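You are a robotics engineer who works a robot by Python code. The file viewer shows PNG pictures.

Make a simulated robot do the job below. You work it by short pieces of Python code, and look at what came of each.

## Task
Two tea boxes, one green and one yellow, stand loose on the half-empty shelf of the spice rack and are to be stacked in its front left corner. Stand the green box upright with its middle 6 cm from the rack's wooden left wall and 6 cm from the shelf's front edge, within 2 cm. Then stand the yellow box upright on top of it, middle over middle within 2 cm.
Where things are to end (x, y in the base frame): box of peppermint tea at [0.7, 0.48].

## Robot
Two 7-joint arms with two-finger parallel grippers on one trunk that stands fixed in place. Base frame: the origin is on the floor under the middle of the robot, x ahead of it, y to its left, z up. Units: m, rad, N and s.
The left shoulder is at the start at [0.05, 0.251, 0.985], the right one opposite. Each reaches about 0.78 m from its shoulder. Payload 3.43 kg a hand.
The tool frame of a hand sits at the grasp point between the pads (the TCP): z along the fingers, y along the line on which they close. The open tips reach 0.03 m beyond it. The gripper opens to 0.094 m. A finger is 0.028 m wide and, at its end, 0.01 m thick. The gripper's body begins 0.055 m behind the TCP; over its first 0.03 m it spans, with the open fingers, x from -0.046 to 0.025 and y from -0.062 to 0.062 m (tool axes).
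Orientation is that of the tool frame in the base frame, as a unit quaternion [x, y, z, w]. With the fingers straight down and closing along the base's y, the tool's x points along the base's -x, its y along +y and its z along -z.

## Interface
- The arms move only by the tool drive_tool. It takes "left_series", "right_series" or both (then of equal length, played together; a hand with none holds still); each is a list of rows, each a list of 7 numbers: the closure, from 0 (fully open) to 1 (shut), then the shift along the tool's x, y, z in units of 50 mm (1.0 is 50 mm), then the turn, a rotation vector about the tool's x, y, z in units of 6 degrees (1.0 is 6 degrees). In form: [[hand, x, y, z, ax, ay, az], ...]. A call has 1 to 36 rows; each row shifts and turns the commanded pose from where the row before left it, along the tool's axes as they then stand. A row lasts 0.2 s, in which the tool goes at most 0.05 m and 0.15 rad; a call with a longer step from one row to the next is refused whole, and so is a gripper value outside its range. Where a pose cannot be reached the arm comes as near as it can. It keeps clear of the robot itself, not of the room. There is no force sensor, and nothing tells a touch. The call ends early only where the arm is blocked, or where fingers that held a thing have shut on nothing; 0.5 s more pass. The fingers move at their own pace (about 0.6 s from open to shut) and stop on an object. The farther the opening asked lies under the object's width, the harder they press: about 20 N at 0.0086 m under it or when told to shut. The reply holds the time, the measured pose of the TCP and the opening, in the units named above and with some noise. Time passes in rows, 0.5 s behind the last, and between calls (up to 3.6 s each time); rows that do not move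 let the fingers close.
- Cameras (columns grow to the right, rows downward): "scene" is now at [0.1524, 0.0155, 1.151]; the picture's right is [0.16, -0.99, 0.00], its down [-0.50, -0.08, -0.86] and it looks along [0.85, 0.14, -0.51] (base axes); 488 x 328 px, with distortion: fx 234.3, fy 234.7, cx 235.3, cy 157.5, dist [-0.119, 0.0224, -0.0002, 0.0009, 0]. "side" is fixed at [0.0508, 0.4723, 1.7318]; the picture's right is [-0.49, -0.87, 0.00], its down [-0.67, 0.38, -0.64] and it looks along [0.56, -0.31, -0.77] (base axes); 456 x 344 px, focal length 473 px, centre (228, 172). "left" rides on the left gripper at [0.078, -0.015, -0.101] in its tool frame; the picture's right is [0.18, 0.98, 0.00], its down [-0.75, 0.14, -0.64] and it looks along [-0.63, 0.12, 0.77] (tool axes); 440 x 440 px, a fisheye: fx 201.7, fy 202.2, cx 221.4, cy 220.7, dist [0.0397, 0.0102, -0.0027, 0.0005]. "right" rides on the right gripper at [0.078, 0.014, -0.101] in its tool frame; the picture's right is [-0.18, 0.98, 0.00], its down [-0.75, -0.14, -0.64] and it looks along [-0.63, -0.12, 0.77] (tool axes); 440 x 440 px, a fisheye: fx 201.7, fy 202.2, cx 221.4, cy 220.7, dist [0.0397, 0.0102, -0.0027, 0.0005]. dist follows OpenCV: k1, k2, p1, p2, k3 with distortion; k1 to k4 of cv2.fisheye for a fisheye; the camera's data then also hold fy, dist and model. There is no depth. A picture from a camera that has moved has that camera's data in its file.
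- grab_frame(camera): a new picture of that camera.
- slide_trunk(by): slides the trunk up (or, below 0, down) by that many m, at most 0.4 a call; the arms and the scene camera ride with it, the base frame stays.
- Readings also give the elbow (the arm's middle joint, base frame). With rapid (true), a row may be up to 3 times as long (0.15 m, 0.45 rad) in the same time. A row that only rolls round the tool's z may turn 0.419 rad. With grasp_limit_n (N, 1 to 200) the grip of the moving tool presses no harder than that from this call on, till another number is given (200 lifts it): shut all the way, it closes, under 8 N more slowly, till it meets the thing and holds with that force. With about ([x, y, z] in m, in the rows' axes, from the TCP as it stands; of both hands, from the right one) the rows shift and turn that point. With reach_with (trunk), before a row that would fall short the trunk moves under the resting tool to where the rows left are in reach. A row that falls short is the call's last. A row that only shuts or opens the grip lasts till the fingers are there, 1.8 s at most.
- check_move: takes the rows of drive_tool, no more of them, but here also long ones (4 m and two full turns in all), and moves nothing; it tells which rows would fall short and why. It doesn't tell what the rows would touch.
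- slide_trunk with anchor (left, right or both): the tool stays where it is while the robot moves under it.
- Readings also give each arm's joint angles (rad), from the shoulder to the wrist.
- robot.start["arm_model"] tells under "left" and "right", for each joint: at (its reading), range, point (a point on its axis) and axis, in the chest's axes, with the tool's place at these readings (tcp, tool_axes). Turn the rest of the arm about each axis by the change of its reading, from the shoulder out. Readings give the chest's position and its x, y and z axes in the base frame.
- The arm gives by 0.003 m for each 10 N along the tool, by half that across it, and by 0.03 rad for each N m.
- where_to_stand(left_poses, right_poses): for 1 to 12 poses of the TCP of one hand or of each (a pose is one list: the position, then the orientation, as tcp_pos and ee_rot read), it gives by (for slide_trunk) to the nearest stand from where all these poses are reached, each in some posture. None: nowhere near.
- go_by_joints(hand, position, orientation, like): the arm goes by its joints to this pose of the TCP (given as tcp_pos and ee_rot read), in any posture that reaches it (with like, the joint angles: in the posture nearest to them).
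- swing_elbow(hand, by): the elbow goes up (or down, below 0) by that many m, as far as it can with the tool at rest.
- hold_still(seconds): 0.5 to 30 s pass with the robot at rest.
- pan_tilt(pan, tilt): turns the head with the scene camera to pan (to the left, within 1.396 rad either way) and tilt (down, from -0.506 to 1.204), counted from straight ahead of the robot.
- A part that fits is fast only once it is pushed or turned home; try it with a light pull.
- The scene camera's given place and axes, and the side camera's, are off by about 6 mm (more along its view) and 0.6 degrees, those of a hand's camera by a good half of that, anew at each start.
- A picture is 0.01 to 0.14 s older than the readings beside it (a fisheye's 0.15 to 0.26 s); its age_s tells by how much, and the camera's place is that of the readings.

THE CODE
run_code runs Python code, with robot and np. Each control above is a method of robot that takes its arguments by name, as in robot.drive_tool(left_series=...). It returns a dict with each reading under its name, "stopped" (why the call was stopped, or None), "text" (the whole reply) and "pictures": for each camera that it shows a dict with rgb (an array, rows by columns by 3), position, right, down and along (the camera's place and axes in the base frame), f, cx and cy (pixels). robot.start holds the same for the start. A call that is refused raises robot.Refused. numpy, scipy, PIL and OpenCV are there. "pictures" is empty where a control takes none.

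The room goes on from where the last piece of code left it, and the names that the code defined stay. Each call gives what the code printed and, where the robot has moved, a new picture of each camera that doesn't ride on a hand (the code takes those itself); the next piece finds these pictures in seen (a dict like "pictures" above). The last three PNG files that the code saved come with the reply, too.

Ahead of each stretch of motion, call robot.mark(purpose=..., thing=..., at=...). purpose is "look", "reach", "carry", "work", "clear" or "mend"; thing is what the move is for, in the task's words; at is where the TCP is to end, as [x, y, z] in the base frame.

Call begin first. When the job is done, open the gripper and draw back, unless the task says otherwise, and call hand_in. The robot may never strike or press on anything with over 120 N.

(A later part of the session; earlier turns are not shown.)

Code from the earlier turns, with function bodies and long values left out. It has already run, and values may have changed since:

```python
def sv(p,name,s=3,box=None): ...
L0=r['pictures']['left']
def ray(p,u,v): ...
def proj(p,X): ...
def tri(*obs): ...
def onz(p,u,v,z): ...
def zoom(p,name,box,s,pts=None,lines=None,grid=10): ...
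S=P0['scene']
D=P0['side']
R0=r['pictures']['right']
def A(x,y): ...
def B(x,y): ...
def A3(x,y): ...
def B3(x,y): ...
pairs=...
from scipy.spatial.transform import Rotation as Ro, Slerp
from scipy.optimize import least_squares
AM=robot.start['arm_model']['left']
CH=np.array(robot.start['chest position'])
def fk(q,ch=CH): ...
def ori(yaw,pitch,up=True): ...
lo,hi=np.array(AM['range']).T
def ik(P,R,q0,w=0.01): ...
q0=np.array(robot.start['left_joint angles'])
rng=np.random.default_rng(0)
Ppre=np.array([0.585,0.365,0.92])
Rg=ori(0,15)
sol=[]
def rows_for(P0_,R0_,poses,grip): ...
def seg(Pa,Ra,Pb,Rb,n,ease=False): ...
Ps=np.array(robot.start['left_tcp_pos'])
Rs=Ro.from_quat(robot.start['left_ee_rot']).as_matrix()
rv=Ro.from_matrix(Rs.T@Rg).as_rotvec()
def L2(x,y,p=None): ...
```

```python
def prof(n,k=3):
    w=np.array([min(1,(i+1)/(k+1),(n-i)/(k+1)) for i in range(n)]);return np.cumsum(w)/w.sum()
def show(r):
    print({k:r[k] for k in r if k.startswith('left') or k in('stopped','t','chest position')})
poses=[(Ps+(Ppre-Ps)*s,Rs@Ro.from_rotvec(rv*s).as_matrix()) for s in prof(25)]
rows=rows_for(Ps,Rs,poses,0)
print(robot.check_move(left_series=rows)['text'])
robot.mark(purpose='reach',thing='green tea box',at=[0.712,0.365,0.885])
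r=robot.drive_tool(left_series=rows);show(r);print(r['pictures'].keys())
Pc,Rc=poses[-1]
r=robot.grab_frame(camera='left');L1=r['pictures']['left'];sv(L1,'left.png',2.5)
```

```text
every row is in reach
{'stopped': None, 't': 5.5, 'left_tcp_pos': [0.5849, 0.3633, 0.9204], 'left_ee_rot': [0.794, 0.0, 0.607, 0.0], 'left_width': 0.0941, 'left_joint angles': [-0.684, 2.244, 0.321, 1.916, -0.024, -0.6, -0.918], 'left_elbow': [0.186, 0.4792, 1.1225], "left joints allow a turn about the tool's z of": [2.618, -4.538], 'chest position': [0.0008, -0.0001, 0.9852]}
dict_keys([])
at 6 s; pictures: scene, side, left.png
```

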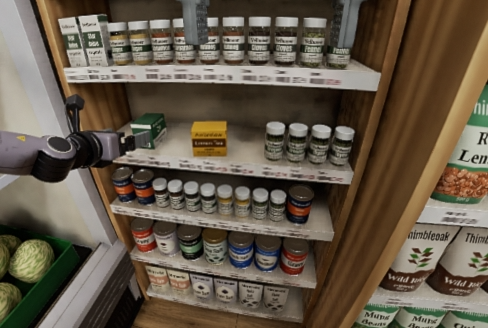

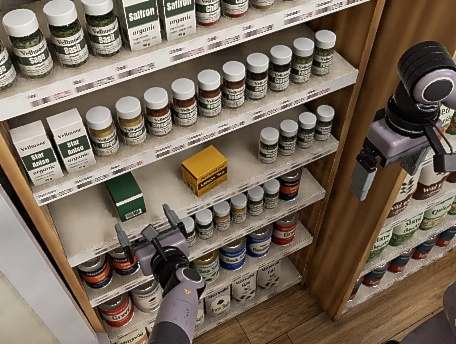

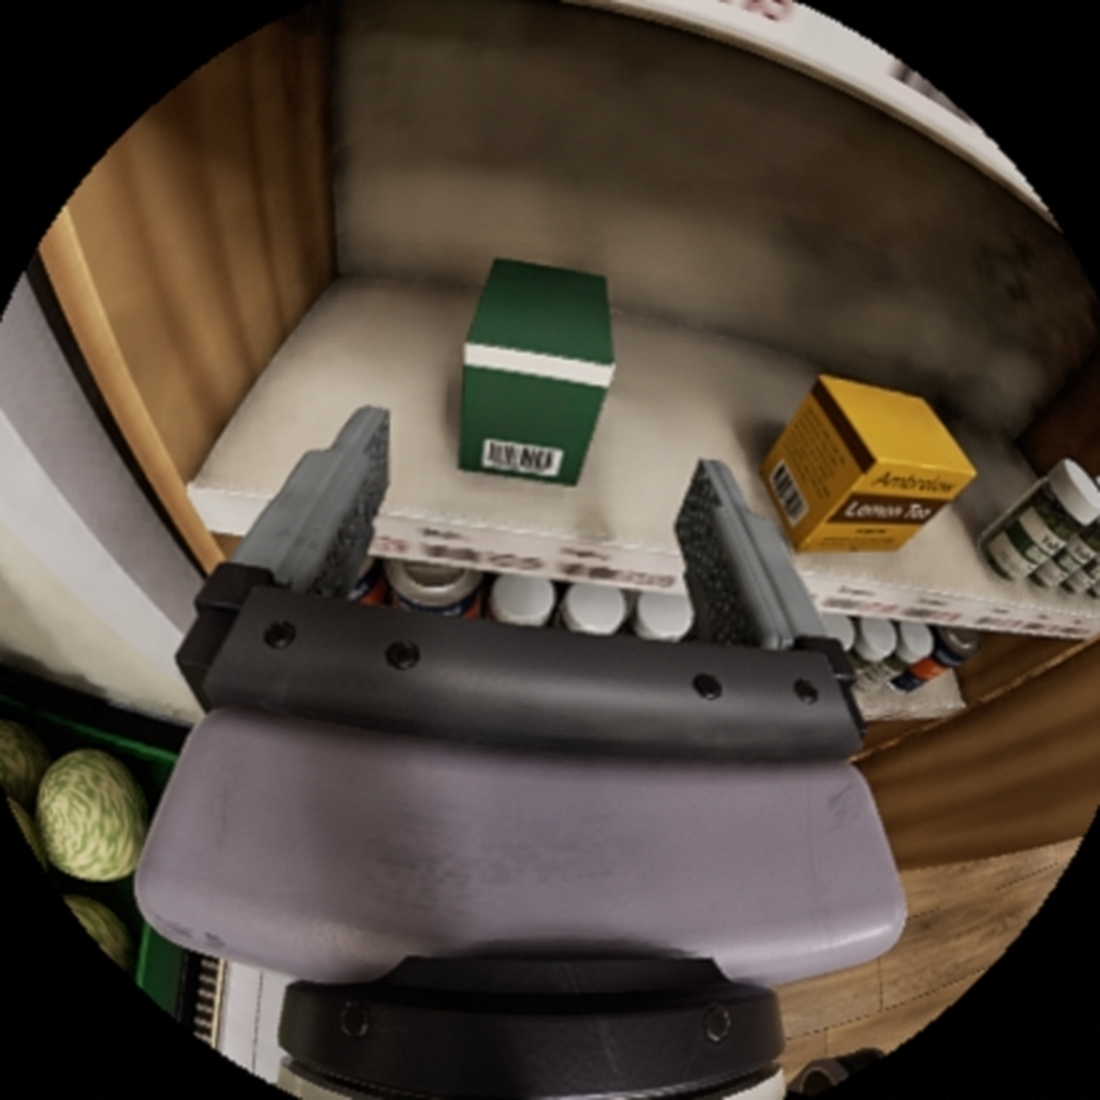

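```python
S1=seen['scene'];D1=seen['side'];st1=r
print(r['text'])
zoom(L1,'a.png',(130,90,300,230),7)
zoom(L1,'b.png',(290,135,400,235),10)
zoom(D1,'c.png',(100,190,220,310),9)
```

```text
taken
at 6 s; pictures: a.png, b.png, c.png
```

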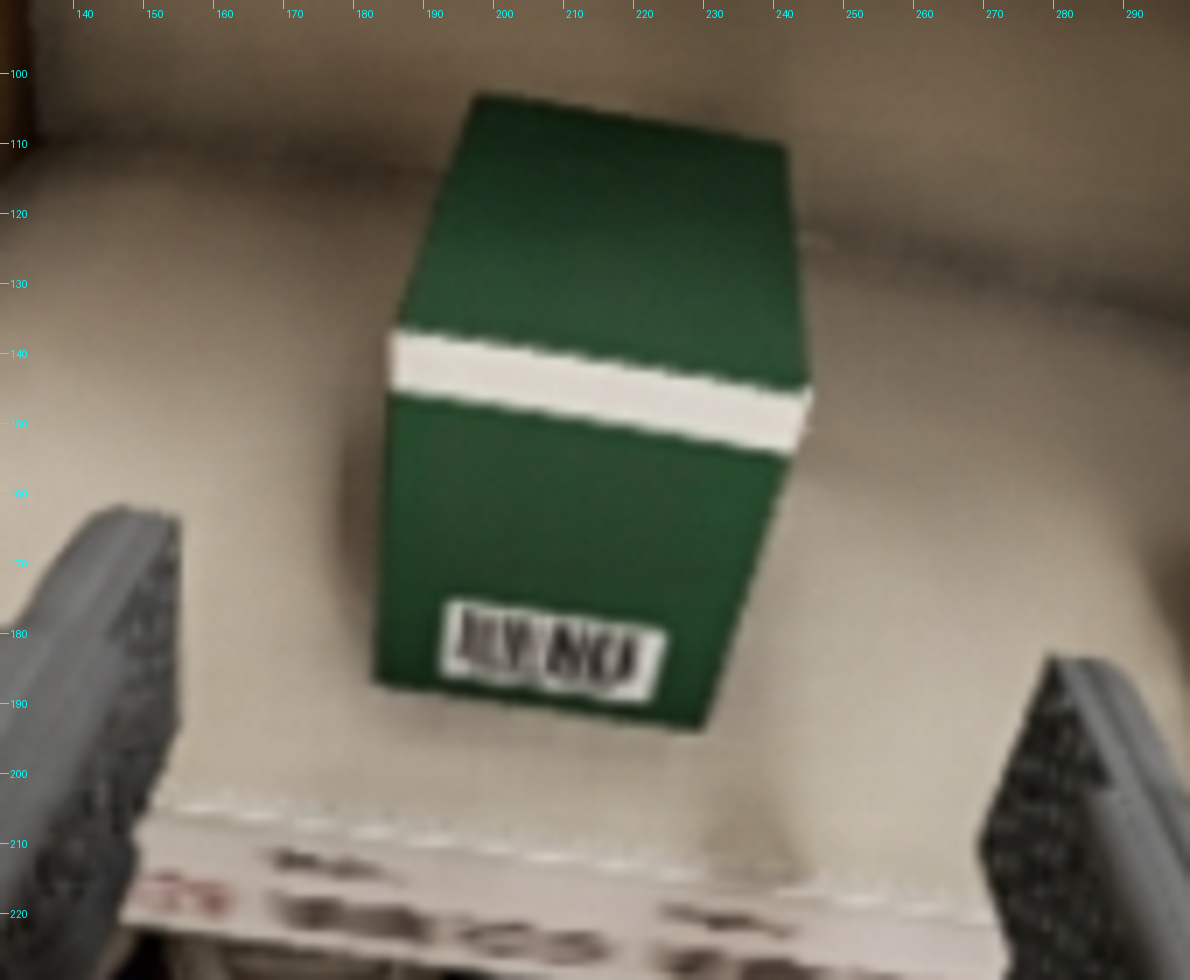

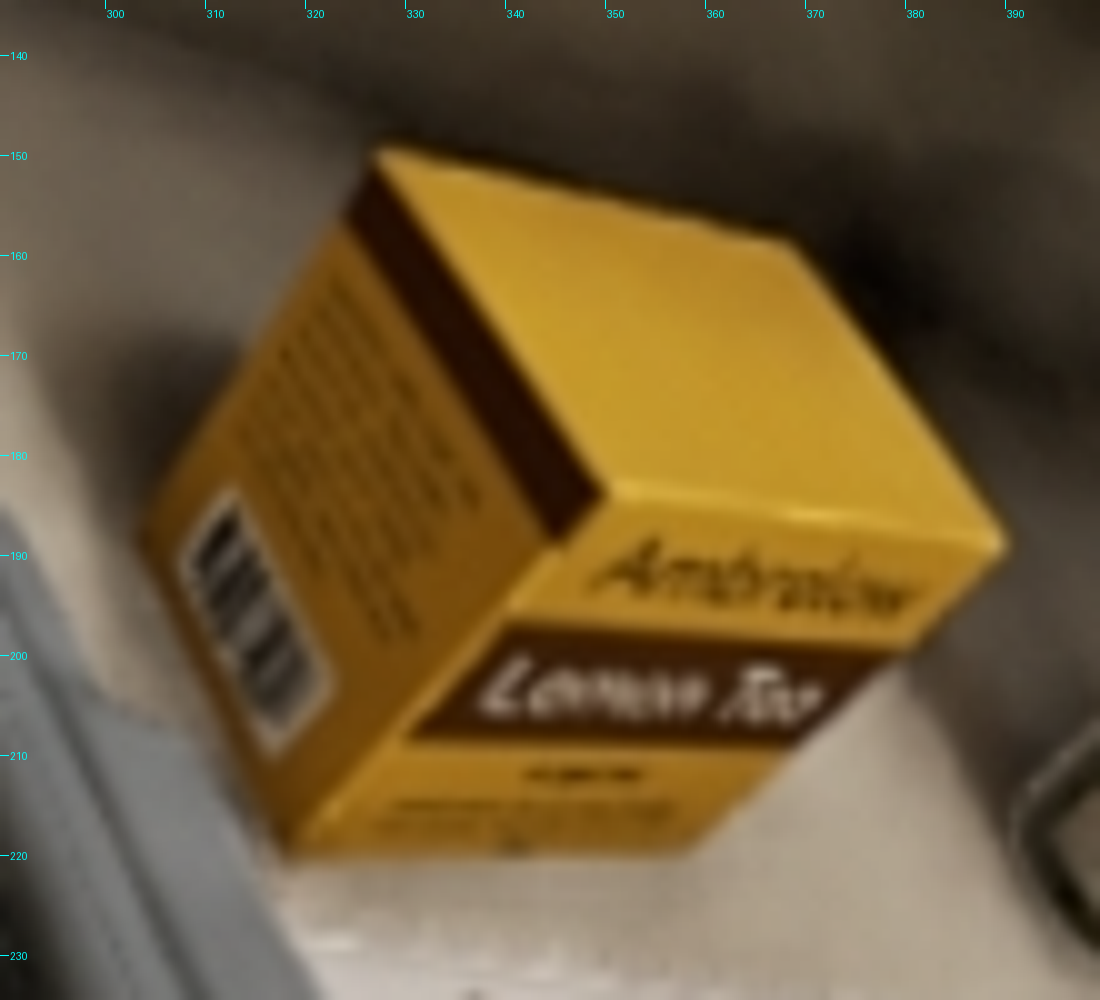

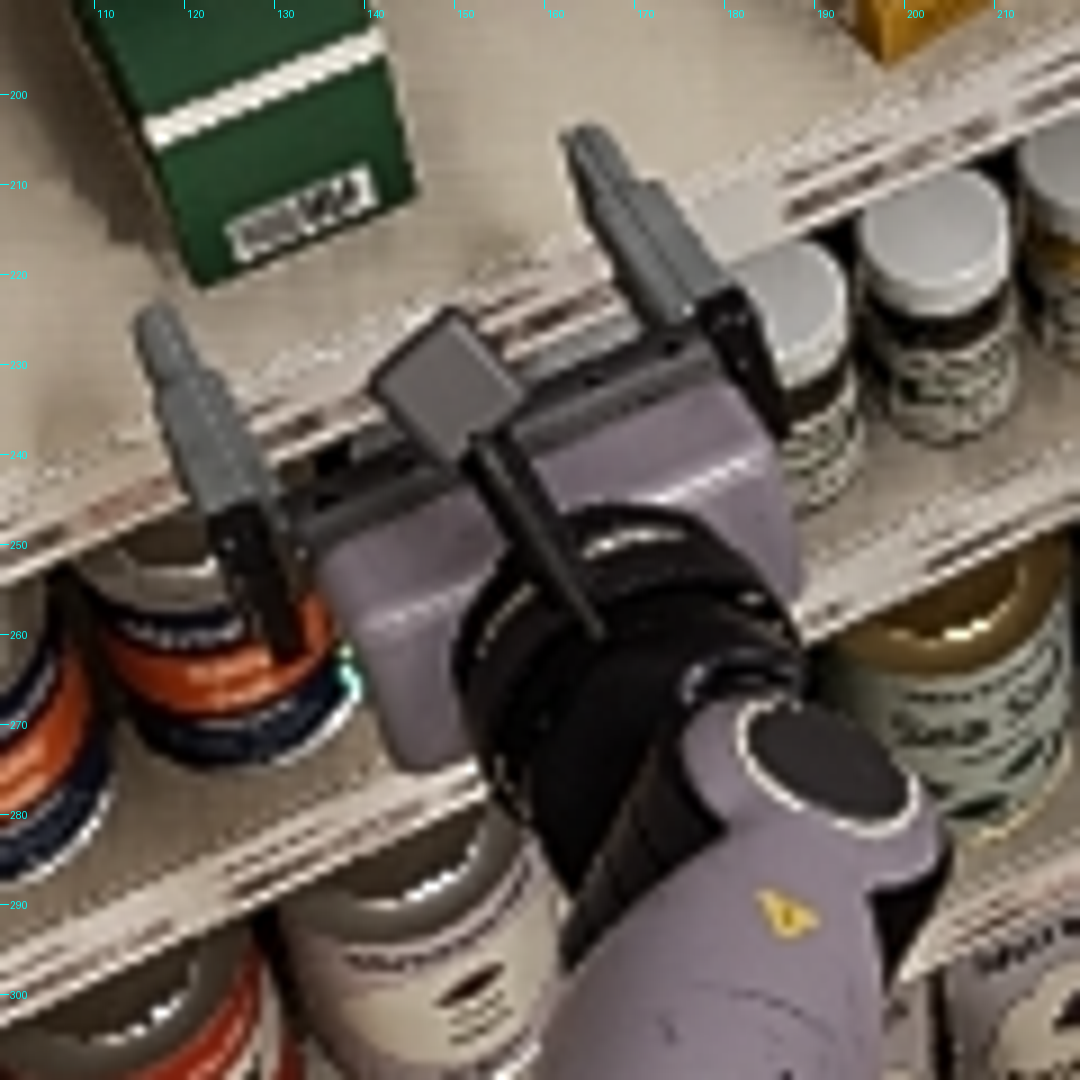

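```python
def corr(p,e):
    M=np.stack([p['right'],p['down'],p['along']],1);q=dict(p)
    q['position']=np.array(p['position'])+M@e[:3]
    M2=M@Ro.from_rotvec(e[3:]).as_matrix();q['right'],q['down'],q['along']=M2.T
    return q
def Z(p,box,s): return lambda x,y:(p,box[0]+x/s-.5,box[1]+y/s-.5)
a=Z(L1,(130,90),7);b=Z(L1,(290,135),10);c=Z(D1,(100,190),9);l=Z(L1,(0,0),2.5);rr=Z(R0,(270,180),8);l0=Z(L0,(180,170),8)
def camid(p):
    if p.get('model')=='radial': return 0
    if p.get('model')!='fisheye': return 1
    return 3 if p is R0 else 2
obs=[(k,o) for k,v in pairs.items() if k!='lo top R' for o in v]
obs+=[('g top BL',A(525,146)),('g top BR',A(670,147)),
('g top FL',a(391,328)),('g top FR',a(812,390)),('g bot FL',a(372,685)),('g bot FR',a(704,733)),('g top BL',a(476,91)),('g top BR',a(788,144)),
('y top FL',b(612,487)),('y top FR',b(1010,540)),('y top BL',b(375,146)),('y top BR',b(792,241)),('y bot FL',b(285,866)),('y bot FR',b(690,855)),('y bot BL',b(135,535)),
('sh top L',l(187,487)),('sh bot L',l(209,531)),('sh bot L',l0(532,572)),('sh bot L',rr(941,143)),('sh top L',rr(993,191)),('g bot FL',rr(707,303)),('g top FL',rr(793,432)),('y bot FR',rr(63,396)),
('t 1 -',a(180,518)),('t -1 -',a(181,730)),('t 1 +',a(1050,655)),('t -1 +',a(977,850)),('t 1 -',c(163,302)),('t 1 +',c(568,130)),
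('back',l(338,275)),('back',(S,131.5,119.5))]
T1=np.array([0.5849,0.3633,0.9204]);RT1=Ro.from_quat([0.794,0,0.607,0]).as_matrix()
names='gx gy gyaw gL gW gH yx yy yyaw yL yW yH zs xf yw yr zt zb ut ub tw tz xb'.split()
x0=np.array([.727,.364,0,.088,.059,.075,.697,.175,.19,.059,.088,.075,.84,.645,.53,-.188,.842,.806,1.073,1.038,.012,.03,.88])
def corner(x,y,yaw,L,W,z,c):
    dx=(-1 if c[0]=='F' else 1)*L/2;dy=(1 if c[1]=='L' else -1)*W/2
    return np.array([x+dx*np.cos(yaw)-dy*np.sin(yaw),y+dx*np.sin(yaw)+dy*np.cos(yaw),z])
def point(k,v):
    w=k.split()
    if w[0] in 'gy':
        n=w[0];return corner(v[n+'x'],v[n+'y'],v[n+'yaw'],v[n+'L'],v[n+'W'],v['zs']+(v[n+'H'] if w[1]=='top' else 0),w[2])
    if w[0]=='t': return T1+RT1@np.array([v['tw']*int(w[1]),.047*(1 if w[2]=='+' else -1),v['tz']])
    if w[0]=='back': return np.array([v['xb'],v['yw'],v['zs']])
    z=v[('z' if w[0]=='sh' else 'u')+w[1][0]]
    return np.array([v['xf'],v['yw'] if w[2]=='L' else v['yr'],z])
sig=np.array([[.006,.006,.009,.01,.01,.01]]*2+[[.003,.003,.005,.006,.006,.006]]*2)
def res(x):
    v=dict(zip(names,x));E=x[len(names):].reshape(4,6);out=[]
    for k,(p,u,w) in obs: out+=list((proj(corr(p,E[camid(p)]),point(k,v))[0]-[u,w])/0.5)
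    return np.r_[out,(E/sig).ravel(),(v['tz']-.03)/.001]
s=least_squares(res,np.r_[x0,np.zeros(24)],loss='soft_l1',x_scale=.01)
sd=np.sqrt(np.diag(np.linalg.inv(s.jac.T@s.jac)))
V=dict(zip(names,s.x));E=s.x[len(names):].reshape(4,6)
for i,n in enumerate(names): print(n,round(V[n],4),round(sd[i],4))
print(E.round(4))
e=res(s.x)[:2*len(obs)].reshape(-1,2)*.5
for (k,o),ee in zip(obs,e):
    if np.abs(ee).max()>.7: print(k,camid(o[0]),ee.round(1))
```

```text
gx 0.7194 0.0022
gy 0.3675 0.0004
gyaw 0.0021 0.0062
gL 0.0856 0.0016
gW 0.0593 0.0006
gH 0.0733 0.0008
yx 0.6928 0.0019
yy 0.1792 0.0014
yyaw 0.1862 0.0065
yL 0.0591 0.0007
yW 0.0871 0.0009
yH 0.0738 0.0008
zs 0.8402 0.0016
xf 0.6426 0.0018
yw 0.5304 0.0012
yr -0.1816 0.004
zt 0.8425 0.0018
zb 0.8067 0.002
ut 1.0704 0.0012
ub 1.0358 0.0012
tw 0.0134 0.0003
tz 0.0295 0.0011
xb 0.8724 0.0038
[[-0.0016  0.0003  0.0045 -0.0025 -0.0075  0.0029]
 [-0.0004  0.0004  0.001  -0.0044 -0.0009 -0.0093]
 [ 0.0032  0.0021 -0.0033 -0.0022  0.0005  0.007 ]
 [ 0.0012 -0.0018  0.0017  0.0028 -0.0004  0.0003]]
sh bot L 2 [0.5 0.9]
t 1 - 1 [ 0.9 -0.2]
t 1 + 1 [-1.3  0.8]
at 6 s; pictures: none, as the robot has not moved
```

```python
Pc=np.array([0.5852,0.3637,0.9203])
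def go(poses,grip,**k):
    global Pc,Rc
    rows=rows_for(Pc,Rc,poses,grip)
    t=robot.check_move(left_series=rows)['text']
    if 'every row is in reach' not in t: raise Exception(t)
    r=robot.drive_tool(left_series=rows,**k);show(r);Pc,Rc=poses[-1];return r
def line(Pa,Ra,Pb,Rb,n,k=2):
    v=Ro.from_matrix(Ra.T@Rb).as_rotvec();Pa=np.array(Pa);Pb=np.array(Pb)
    return [(Pa+(Pb-Pa)*s,Ra@Ro.from_rotvec(v*s).as_matrix()) for s in prof(n,k)]
G=np.array([0.708,0.3675,0.885])
robot.mark(purpose='reach',thing='green tea box',at=G.tolist())
ps=line(Pc,Rc,G,Rg,7)
st2=go(ps+[ps[-1]],[0]*7+[1],grasp_limit_n=12)
L2_=robot.grab_frame(camera='left')['pictures']['left'];sv(L2_,'left.png',2.5)
```

```text
{'stopped': None, 't': 10.8, 'left_tcp_pos': [0.7075, 0.369, 0.8851], 'left_ee_rot': [0.795, -0.001, 0.607, 0.001], 'left_width': 0.0, 'left_joint angles': [-1.138, 2.48, 0.578, 1.293, -0.124, -0.374, -0.731], 'left_elbow': [0.2749, 0.4206, 1.0705], "left joints allow a turn about the tool's z of": [2.443, -3.84], 'chest position': [0.0008, 0.0, 0.9852]}
at 11 s; pictures: scene, side, left.png
```

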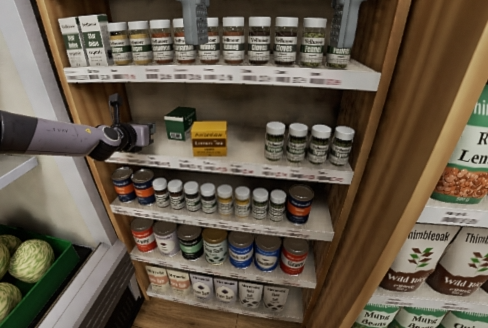

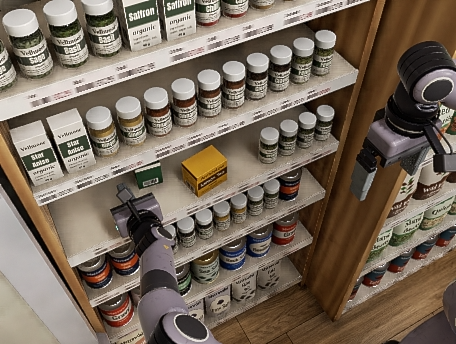

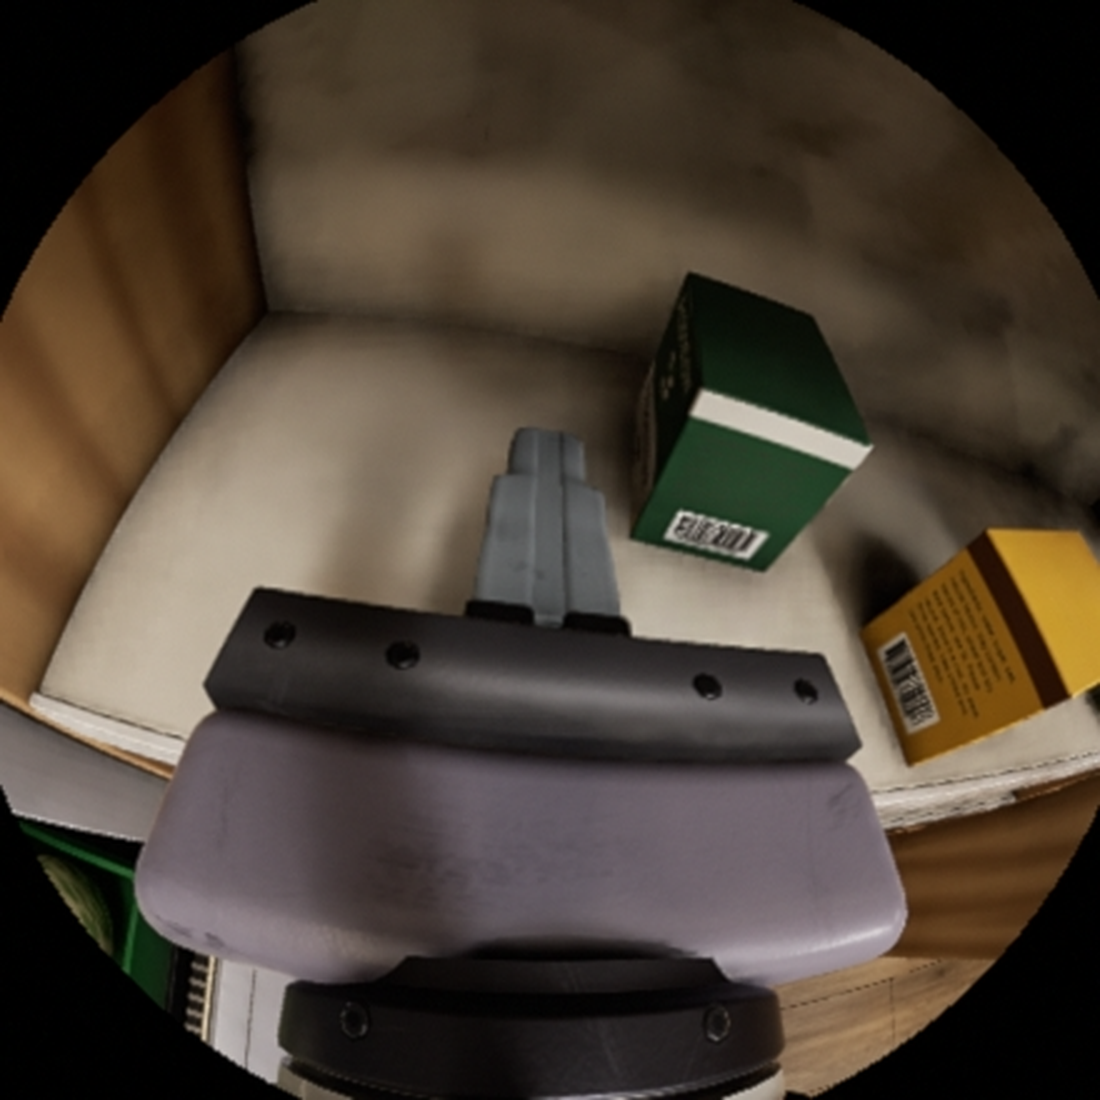

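```python
print(st2['text'])
S2=seen['scene'];D2=seen['side']
L2b=robot.grab_frame(camera='left')['pictures']['left']
print(np.abs(L2b['rgb'].astype(float)-L2_['rgb']).mean())
zoom(L2b,'a.png',(230,95,370,240),7)
zoom(S2,'b.png',(90,85,240,175),8)
zoom(D2,'c.png',(100,135,240,255),8)
```

```text
t: 10.8
left_tcp_pos: [0.7075, 0.369, 0.8851]
left_ee_rot: [0.795, -0.001, 0.607, 0.001]
left_width: 0.0
left_joint angles: [-1.138, 2.48, 0.578, 1.293, -0.124, -0.374, -0.731]
left_elbow: [0.2749, 0.4206, 1.0705]
right_tcp_pos: [0.3399, 0.0265, 1.1665]
right_ee_rot: [0.0, 1.0, 0.0, 0.0]
right_width: 0.0942
right_joint angles: [2.499, -0.099, -1.616, 0.88, -0.717, 2.011, -1.981]
right_elbow: [0.2286, -0.2001, 1.2218]
left joints allow a turn about the tool's z of: [2.443, -3.84]
trunk travel left (down, up): [-0.201, 0.231]
chest position: [0.0008, 0.0, 0.9852]
chest axes: [[1.0, 0.0, 0.0], [0.0, 1.0, 0.0], [0.0, 0.0, 1.0]]
head pan, tilt: [0.164, 0.534]
3.8135657713498623
at 11 s; pictures: a.png, b.png, c.png
```

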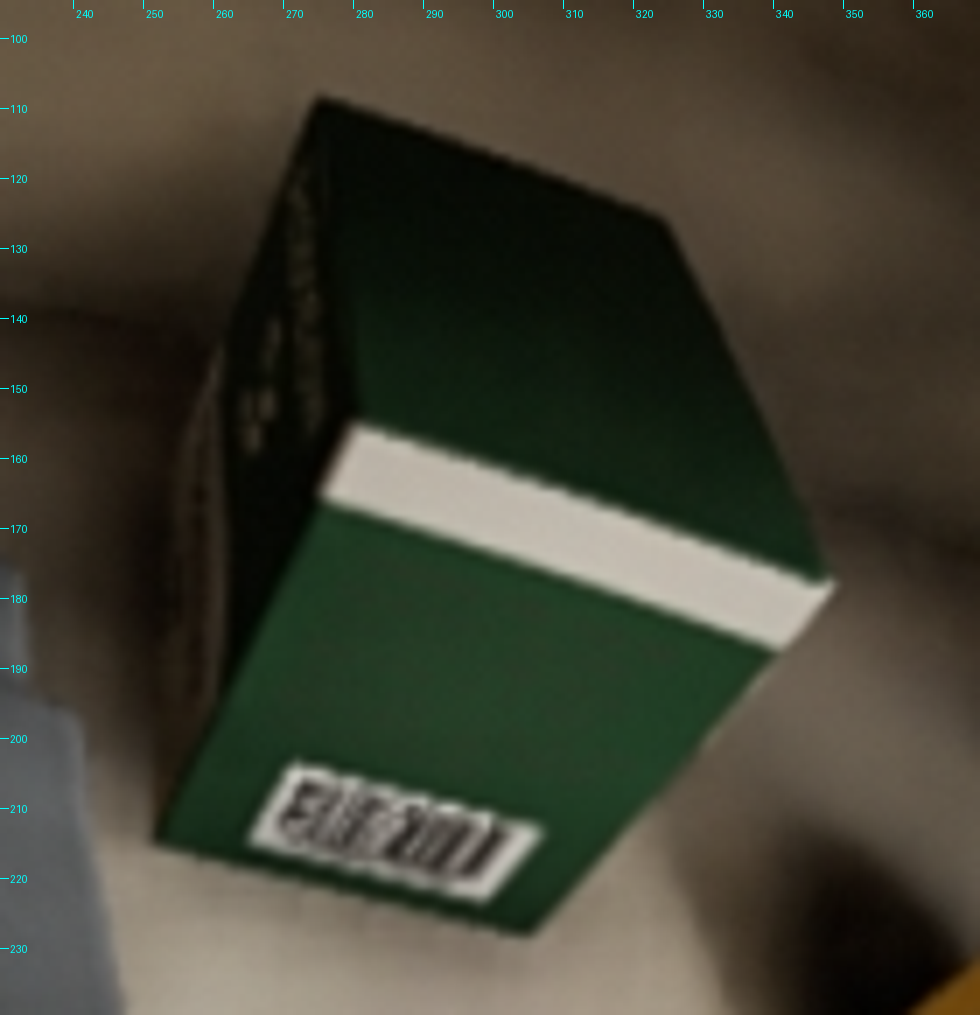

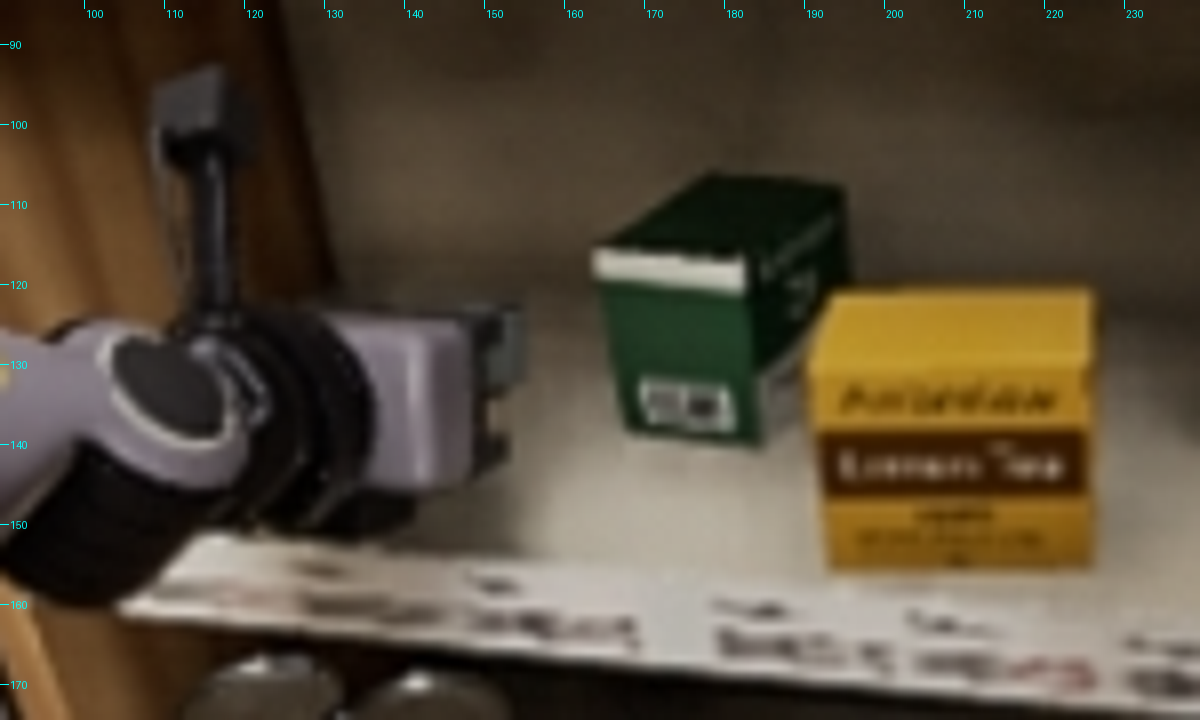

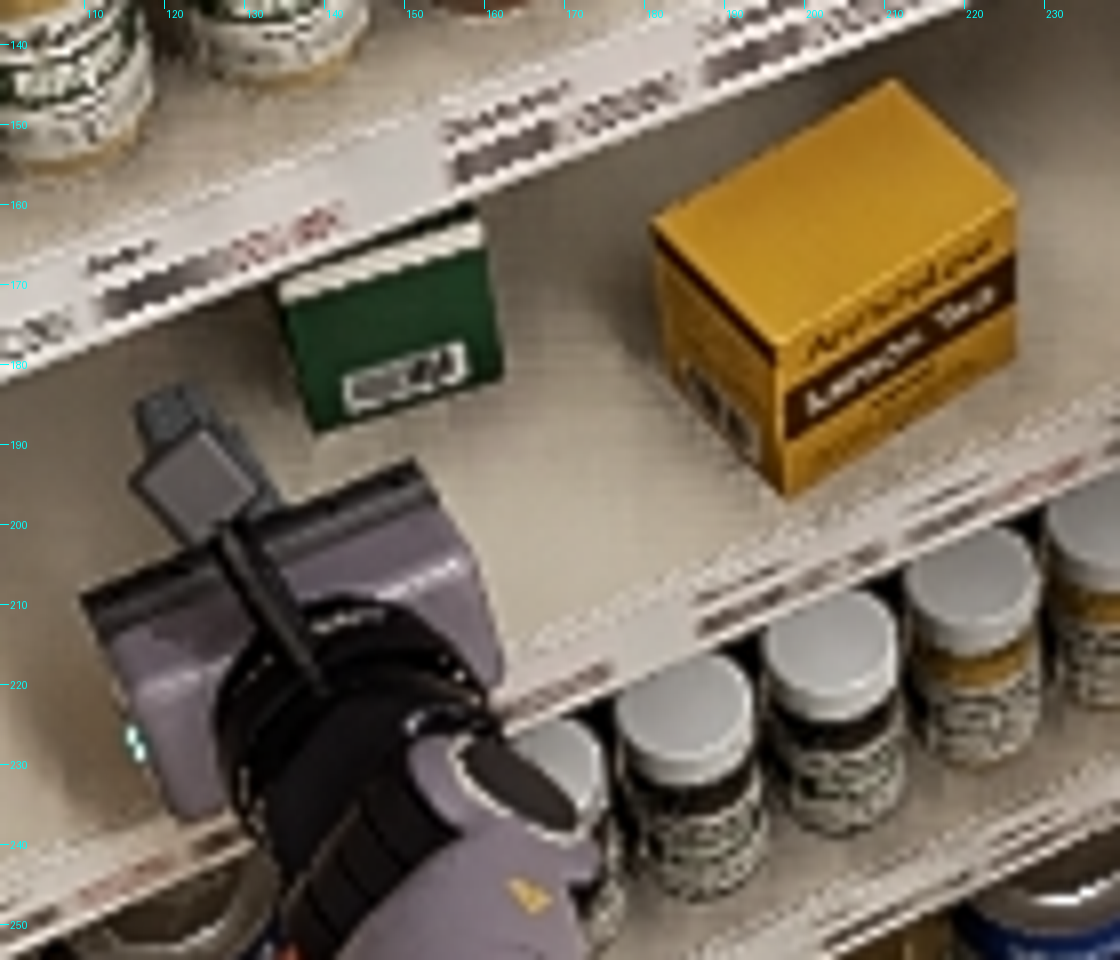

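```python
def C(p): return corr(p,E[camid(p)])
def fitbox(ob,x0,dims,zs=None,free_z=False):
    zs=V['zs'] if zs is None else zs
    def f(x):
        z=x[3] if free_z else zs
        return np.concatenate([proj(C(p),corner(x[0],x[1],x[2],dims[0],dims[1],z+(dims[2] if k[0]=='t' else 0),k[1:]))[0]-[u,v] for k,(p,u,v) in ob])
    s=least_squares(f,list(x0)+([zs] if free_z else []));print(s.x.round(4),'yaw deg',np.degrees(s.x[2]).round(1),s.fun.round(1));return s.x
a=Z(L2b,(230,95),7);b=Z(S2,(90,85),8);c=Z(D2,(100,135),8)
ob=[('tFL',a(354,421)),('tFR',a(838,582)),('tBL',a(318,93)),('tBR',a(667,217)),('bFL',a(152,843)),('bFR',a(532,939)),
('tFL',b(592,248)),('tFR',b(745,258)),('tBL',b(710,173)),('tBR',b(845,184)),('bFL',b(626,433)),('bFR',b(762,447)),
('tFL',c(277,283)),('tFR',c(482,218)),('bFL',c(314,436)),('bFR',c(505,376))]
GD=(.087,.0593,.0735)
g2=fitbox(ob,[.78,.3,0],GD);fitbox(ob[:6],[.78,.3,0],GD,free_z=True);fitbox(ob[6:],[.78,.3,0],GD,free_z=True)
def T(*ob): return tri(*[(C(p),u,v) for p,u,v in ob])
print('cam top front R',T(b(222,63),c(205,428)),'L',T(b(153,88),c(131,481)))
print('body top front R',T(b(500,308),c(412,457)))
print('tip',T(b(527,305),c(185,385)))
print(L2b['position'])
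l=Z(L2_,(0,0),2.5)
for o in (l(272,314),l(160,450),l(85,585),l(45,693)): print('wall',onz(C(o[0]),o[1],o[2],V['zs']).round(4))
for o in (l(912,765),l(862,628)): print('yellow',onz(C(o[0]),o[1],o[2],V['zs']).round(4))
print(point('y bot FL',V),point('y bot BL',V))
zoom(S1,'a.png',(30,85,160,190),9)
```

```text
[ 0.7829  0.2951 -0.11  ] yaw deg -6.3 [ 1.  -1.   0.4 -0.  -0.3 -0.8  0.6 -0.3  0.   0.1  0.5 -0.2 -0.2  0.2
 -1.   0.6 -0.6  0.  -0.5 -0.  -0.8  0.  -0.2  0.5 -0.3 -0.2 -0.5  0.4
 -0.3  0.5 -0.1  0.6]
[ 0.7835  0.2949 -0.1116  0.8392] yaw deg -6.4 [ 0.5 -0.5 -0.4  0.4 -0.4 -0.2  0.3  0.2 -0.2  0.2  0.  -0.1]
[ 0.7837  0.2941 -0.1069  0.8403] yaw deg -6.1 [ 0.2  0.  -0.5  0.5 -0.2 -0.1 -0.1 -0.1 -0.3 -0.1  0.3  0.4  0.1 -0.6
 -0.2 -0.1  0.1  0.1  0.2  0.1]
cam top front R (array([0.626 , 0.3773, 1.0124]), [0.0012, 0.0012]) L (array([0.6223, 0.3986, 1.0069]), [0.0002, 0.0002])
body top front R (array([0.6601, 0.3211, 0.9248]), [0.0008, 0.0008])
tip (array([0.7421, 0.36  , 0.8894]), [0.002, 0.002])
[0.631  0.3829 0.9852]
wall [0.8688 0.5262 0.8402]
wall [0.7572 0.5319 0.8402]
wall [0.6891 0.5303 0.8402]
wall [0.6472 0.5267 0.8402]
yellow [0.6556 0.2148 0.8402]
yellow [0.7148 0.2255 0.8402]
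[0.65569526 0.21647428 0.84015833] [0.71380004 0.22742095 0.84015833]
at 11 s; pictures: a.png
```

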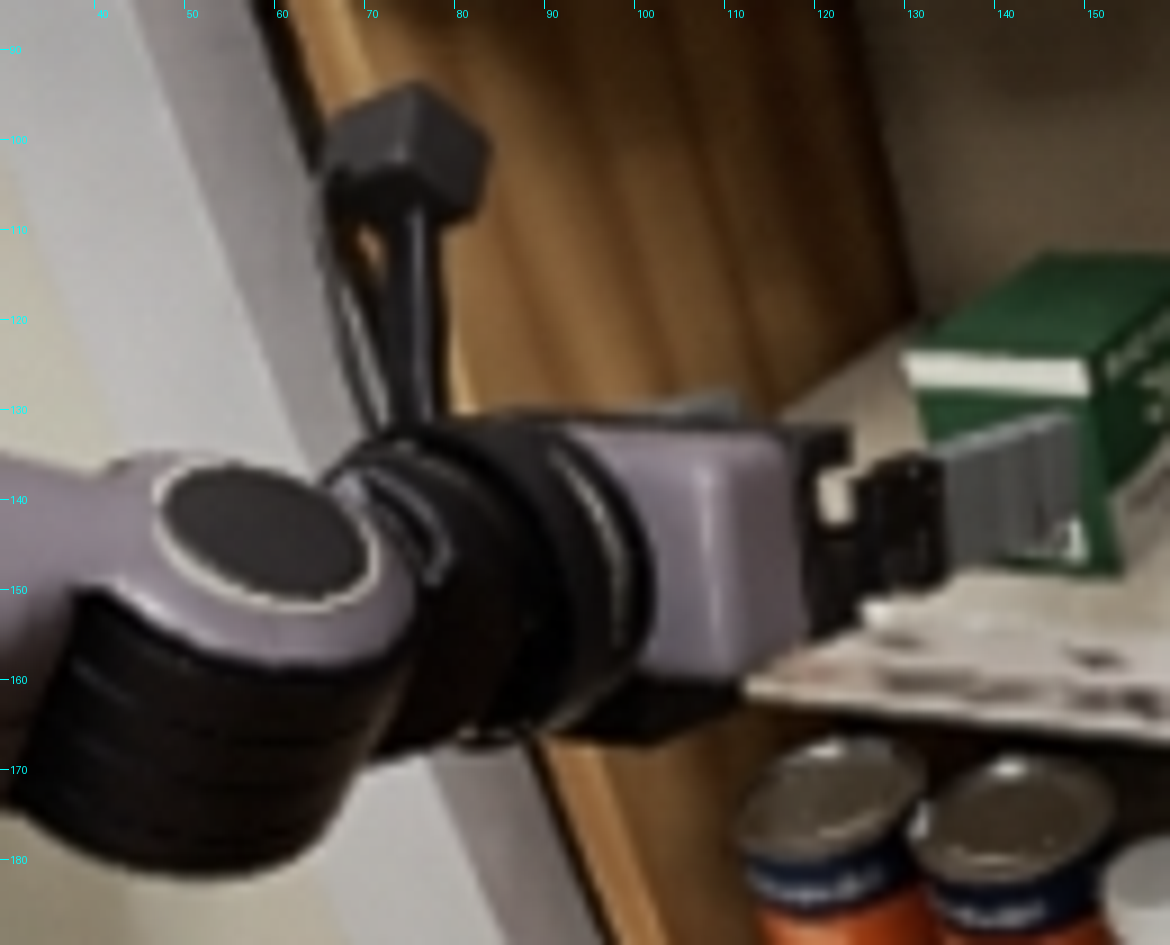

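```python
from scipy.special import comb
def bez(ctrl,Ra,Rb,n,k=2):
    ctrl=np.array(ctrl,float);m=len(ctrl)-1;t=np.linspace(0,1,400)
    cur=sum(comb(m,i)*(t**i*(1-t)**(m-i))[:,None]*ctrl[i] for i in range(m+1))
    al=np.r_[0,np.cumsum(np.linalg.norm(np.diff(cur,axis=0),axis=1))];al/=al[-1]
    v=Ro.from_matrix(Ra.T@Rb).as_rotvec()
    return [(np.array([np.interp(s,al,cur[:,j]) for j in range(3)]),Ra@Ro.from_rotvec(v*s).as_matrix()) for s in prof(n,k)]
def edges(x,y,yaw,dims,z0):
    o=['FL','FR','BR','BL'];e=[]
    cc=lambda i,t:corner(x,y,yaw,dims[0],dims[1],z0+t*dims[2],o[i%4])
    for i in range(4): e+=[(cc(i,0),cc(i+1,0)),(cc(i,1),cc(i+1,1)),(cc(i,0),cc(i,1))]
    return e
Pc=np.array([0.7078,0.3682,0.885])
Rg2=ori(-6.3,15);u=np.array([np.cos(-.11),np.sin(-.11),0])
gc=np.array([0.783,0.295,0.885]);G2=gc-0.014*u;Pre2=gc-0.094*u+[0,0,0.003]
robot.mark(purpose='mend',thing='green tea box',at=G2.round(4).tolist())
ps=bez([Pc,[0.68,0.368,0.888],[0.675,0.31,0.888],Pre2],Rc,Rg2,8)
st=go(ps,[1,.6,.2,.03,.03,.03,.03,.03])
L3=robot.grab_frame(camera='left')['pictures']['left']
zoom(C(L3),'a.png',(100,60,400,300),4,lines=edges(*g2,GD,V['zs']))
```

```text
{'stopped': None, 't': 12.7, 'left_tcp_pos': [0.6893, 0.3051, 0.8862], 'left_ee_rot': [0.793, -0.043, 0.606, 0.034], 'left_width': 0.0906, 'left_joint angles': [-1.093, 2.51, 0.586, 1.449, -0.134, -0.438, -0.74], 'left_elbow': [0.279, 0.4175, 1.0809], "left joints allow a turn about the tool's z of": [2.443, -3.84], 'chest position': [0.0008, 0.0, 0.9852]}
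at 13 s; pictures: scene, side, a.png
```

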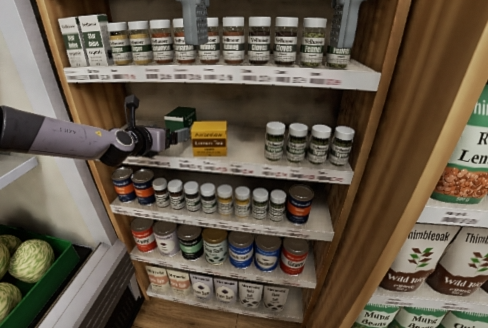

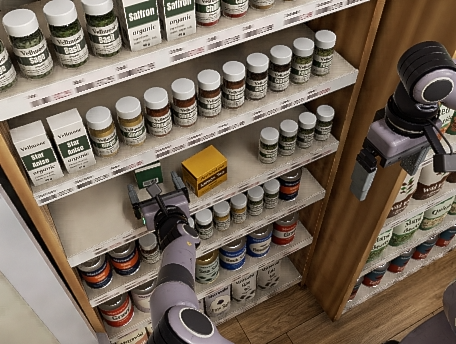

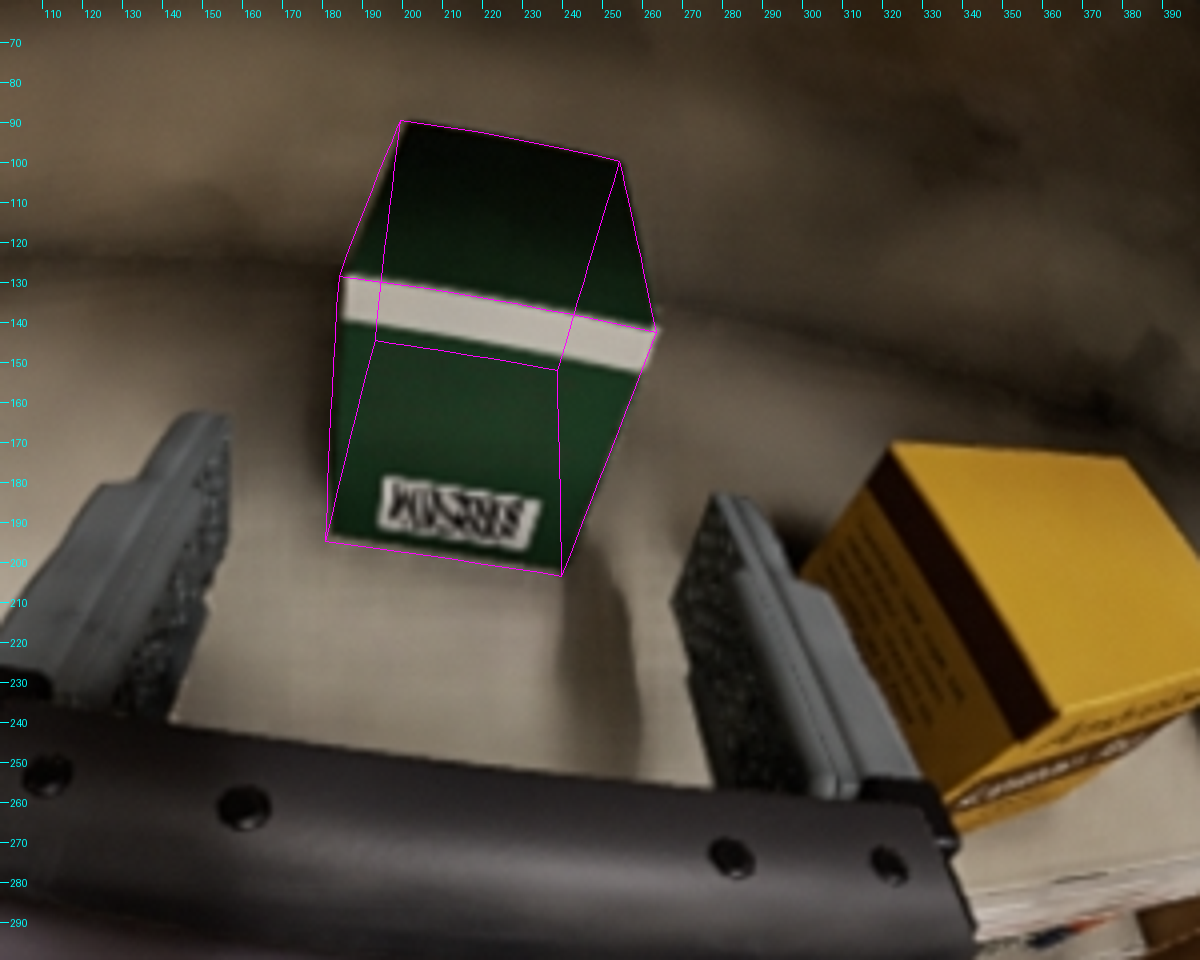

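```python
def band_ok(p,g):
    pts=[corner(g[0],g[1],g[2],GD[0],w,V['zs']+GD[2]-.006,c) for w in (.01,.03,.048) for c in('FL','FR')]
    v=[p['rgb'][int(round(b)),int(round(a))].astype(int) for a,b in proj(C(p),pts)];print(v)
    return all(x.min()>70 for x in v)
st=go(line(Pc,Rc,G2,Rg2,7),0.03)
Lx=robot.grab_frame(camera='left')['pictures']['left']
if band_ok(Lx,g2):
    st=go([(Pc,Rc)],1,grasp_limit_n=12)
L4=robot.grab_frame(camera='left')['pictures']['left'];st4=st
zoom(C(L4),'a.png',(0,0,440,440),2,lines=edges(*g2,GD,V['zs']),grid=20)
```

```text
Traceback (most recent call last):
  File "code13", line 6, in <module>
    st=go(line(Pc,Rc,G2,Rg2,7),0.03)
  File "code9", line 7, in go
    if 'every row is in reach' not in t: raise Exception(t)
                                         ^^^^^^^^^^^^^^^^^^
Exception: left hand would fall short: row 3, 4, 5, 6, 7 (row 3: joint 1, 2 at its end (1 is at the shoulder); short by 0.008 m and 0.0 rad; another posture of the arm reaches the last pose; with reach_with the robot looks for a place from which the rows are in reach)
at 13 s; pictures: scene, side
```

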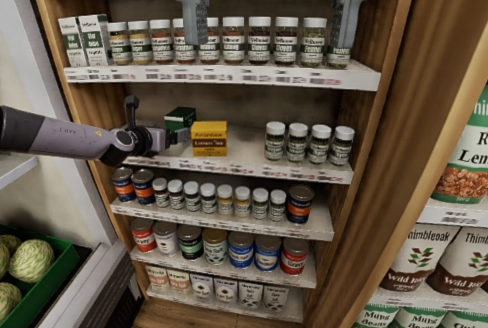

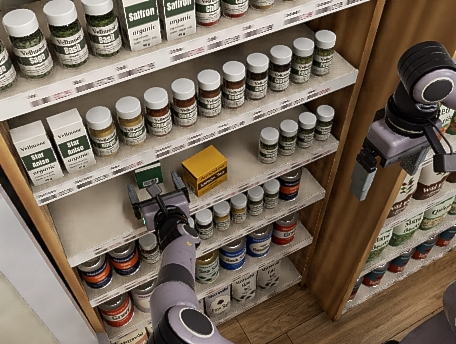

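```python
for o in (L2(640,452),L2(700,640),L2(700,665)):
    o_,d=ray(*o);print('cooler edge',[(o_+d*(x-o_[0])/d[0]).round(3) for x in (.6,.64)])
o_,d=ray(*A3(107,472));print([(o_+d*(x-o_[0])/d[0]).round(3) for x in (.6,.64)])
qn=np.array(st['left_joint angles'])
def track(q,Pa,Ra,Pb,Rb,n=10):
    for p,r in seg(Pa,Ra,Pb,Rb,n): q,e=ik(p,r,q,.02)
    return q,e
for PA in ([0.56,0.32,0.92],[0.50,0.33,0.93],[0.45,0.33,0.94]):
  qa,e=track(qn,Pc,Rc,PA,Rc)
  print('A',PA,qa.round(2),round(e,3),fk(qa)[2][3].round(2))
  for PB in ([0.56,0.32,0.92],[0.50,0.326,0.93]):
    for like in ([0.52,0.7,-0.12,1.92,0.45,-1.0,-2.7],[0.6,0.93,-0.34,1.92,0.46,-0.91,-2.52],[0.96,1.18,-0.89,1.92,0.42,-0.77,-2.13]):
        qb,e=ik(np.array(PB),Rg2,np.array(like))
        F=[fk(qa+(qb-qa)*s) for s in np.linspace(0,1,21)]
        tp=np.array([f[0] for f in F]);el=np.array([f[2][3] for f in F]);wr=np.array([f[2][5] for f in F])
        print('  B',PB,qb.round(2),'tcp',tp.min(0).round(2),tp.max(0).round(2),'elb',el.max(0).round(2),el[-1].round(2),'wr',wr.max(0).round(2))
```

```text
cooler edge [array([0.6  , 0.802, 0.717]), array([0.64 , 0.848, 0.663])]
cooler edge [array([0.6  , 0.761, 1.075]), array([0.64 , 0.802, 1.058])]
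cooler edge [array([0.6  , 0.747, 1.107]), array([0.64 , 0.787, 1.094])]
[array([0.6  , 0.7  , 0.826]), array([0.64 , 0.761, 0.797])]
A [0.56, 0.32, 0.92] [-0.65  2.23  0.32  2.05 -0.08 -0.62 -0.91] 0.0 [0.18 0.48 1.12]
  B [0.56, 0.32, 0.92] [ 0.48  0.73 -0.16  2.05  0.5  -1.03 -2.74] tcp [0.51 0.32 0.9 ] [0.56 0.5  0.96] elb [0.18 0.55 1.12] [0.17 0.45 0.8 ] wr [0.38 0.44 0.99]
  B [0.56, 0.32, 0.92] [ 0.56  0.94 -0.35  2.05  0.49 -0.92 -2.51] tcp [0.51 0.32 0.9 ] [0.56 0.49 0.96] elb [0.18 0.55 1.12] [0.16 0.49 0.84] wr [0.38 0.43 0.99]
  B [0.56, 0.32, 0.92] [ 0.95  1.2  -0.9   2.05  0.43 -0.78 -2.12] tcp [0.51 0.32 0.91] [0.56 0.49 0.96] elb [0.18 0.55 1.12] [0.16 0.52 0.92] wr [0.38 0.44 0.99]
  B [0.5, 0.326, 0.93] [ 0.3   0.81  0.02  2.27  0.56 -1.1  -2.69] tcp [0.49 0.32 0.92] [0.56 0.46 0.95] elb [0.18 0.55 1.12] [0.13 0.47 0.8 ] wr [0.38 0.41 0.98]
  B [0.5, 0.326, 0.93] [ 0.33  1.08 -0.15  2.27  0.53 -0.96 -2.41] tcp [0.5  0.32 0.92] [0.56 0.44 0.95] elb [0.18 0.55 1.12] [0.12 0.51 0.86] wr [0.38 0.4  0.98]
  B [0.5, 0.326, 0.93] [ 0.9   1.41 -0.88  2.27  0.41 -0.78 -1.97] tcp [0.49 0.32 0.92] [0.56 0.46 0.95] elb [0.18 0.55 1.12] [0.11 0.54 0.96] wr [0.38 0.42 0.99]
A [0.5, 0.33, 0.93] [-0.35  2.12  0.08  2.27 -0.07 -0.65 -1.  ] 0.0 [0.12 0.5  1.12]
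  B [0.56, 0.32, 0.92] [ 0.48  0.73 -0.16  2.05  0.5  -1.03 -2.74] tcp [0.5  0.32 0.91] [0.56 0.44 0.96] elb [0.17 0.55 1.12] [0.17 0.45 0.8 ] wr [0.38 0.4  0.98]
  B [0.56, 0.32, 0.92] [ 0.56  0.94 -0.35  2.05  0.49 -0.92 -2.51] tcp [0.5  0.32 0.91] [0.56 0.44 0.95] elb [0.16 0.55 1.12] [0.16 0.49 0.84] wr [0.38 0.4  0.98]
  B [0.56, 0.32, 0.92] [ 0.95  1.2  -0.9   2.05  0.43 -0.78 -2.12] tcp [0.49 0.32 0.91] [0.56 0.45 0.95] elb [0.16 0.55 1.12] [0.16 0.52 0.92] wr [0.38 0.41 0.98]
  B [0.5, 0.326, 0.93] [ 0.3   0.81  0.02  2.27  0.56 -1.1  -2.69] tcp [0.49 0.33 0.93] [0.5  0.41 0.95] elb [0.13 0.55 1.12] [0.13 0.47 0.8 ] wr [0.32 0.38 0.98]
  B [0.5, 0.326, 0.93] [ 0.33  1.08 -0.15  2.27  0.53 -0.96 -2.41] tcp [0.49 0.33 0.93] [0.5  0.4  0.95] elb [0.12 0.55 1.12] [0.12 0.51 0.86] wr [0.32 0.38 0.98]
  B [0.5, 0.326, 0.93] [ 0.9   1.41 -0.88  2.27  0.41 -0.78 -1.97] tcp [0.48 0.33 0.93] [0.5  0.42 0.94] elb [0.12 0.55 1.12] [0.11 0.54 0.96] wr [0.32 0.4  0.99]
A [0.45, 0.33, 0.94] [-0.03  2.12 -0.19  2.44 -0.08 -0.66 -1.  ] 0.0 [0.08 0.51 1.14]
  B [0.56, 0.32, 0.92] [ 0.48  0.73 -0.16  2.05  0.5  -1.03 -2.74] tcp [0.45 0.32 0.92] [0.56 0.4  0.96] elb [0.17 0.55 1.14] [0.17 0.45 0.8 ] wr [0.38 0.38 0.99]
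  B [0.56, 0.32, 0.92] [ 0.56  0.94 -0.35  2.05  0.49 -0.92 -2.51] tcp [0.45 0.32 0.92] [0.56 0.4  0.96] elb [0.16 0.55 1.14] [0.16 0.49 0.84] wr [0.38 0.38 0.99]
  B [0.56, 0.32, 0.92] [ 0.95  1.2  -0.9   2.05  0.43 -0.78 -2.12] tcp [0.45 0.32 0.92] [0.56 0.41 0.95] elb [0.16 0.55 1.14] [0.16 0.52 0.92] wr [0.38 0.4  0.99]
  B [0.5, 0.326, 0.93] [ 0.3   0.81  0.02  2.27  0.56 -1.1  -2.69] tcp [0.45 0.33 0.93] [0.5  0.37 0.96] elb [0.13 0.55 1.14] [0.13 0.47 0.8 ] wr [0.32 0.36 0.99]
  B [0.5, 0.326, 0.93] [ 0.33  1.08 -0.15  2.27  0.53 -0.96 -2.41] tcp [0.45 0.33 0.93] [0.5  0.36 0.95] elb [0.12 0.55 1.14] [0.12 0.51 0.86] wr [0.32 0.36 0.99]
  B [0.5, 0.326, 0.93] [ 0.9   1.41 -0.88  2.27  0.41 -0.78 -1.97] tcp [0.45 0.33 0.93] [0.5  0.39 0.95] elb [0.11 0.55 1.14] [0.11 0.54 0.96] wr [0.32 0.38 0.99]
at 13 s; pictures: none, as the robot has not moved
```

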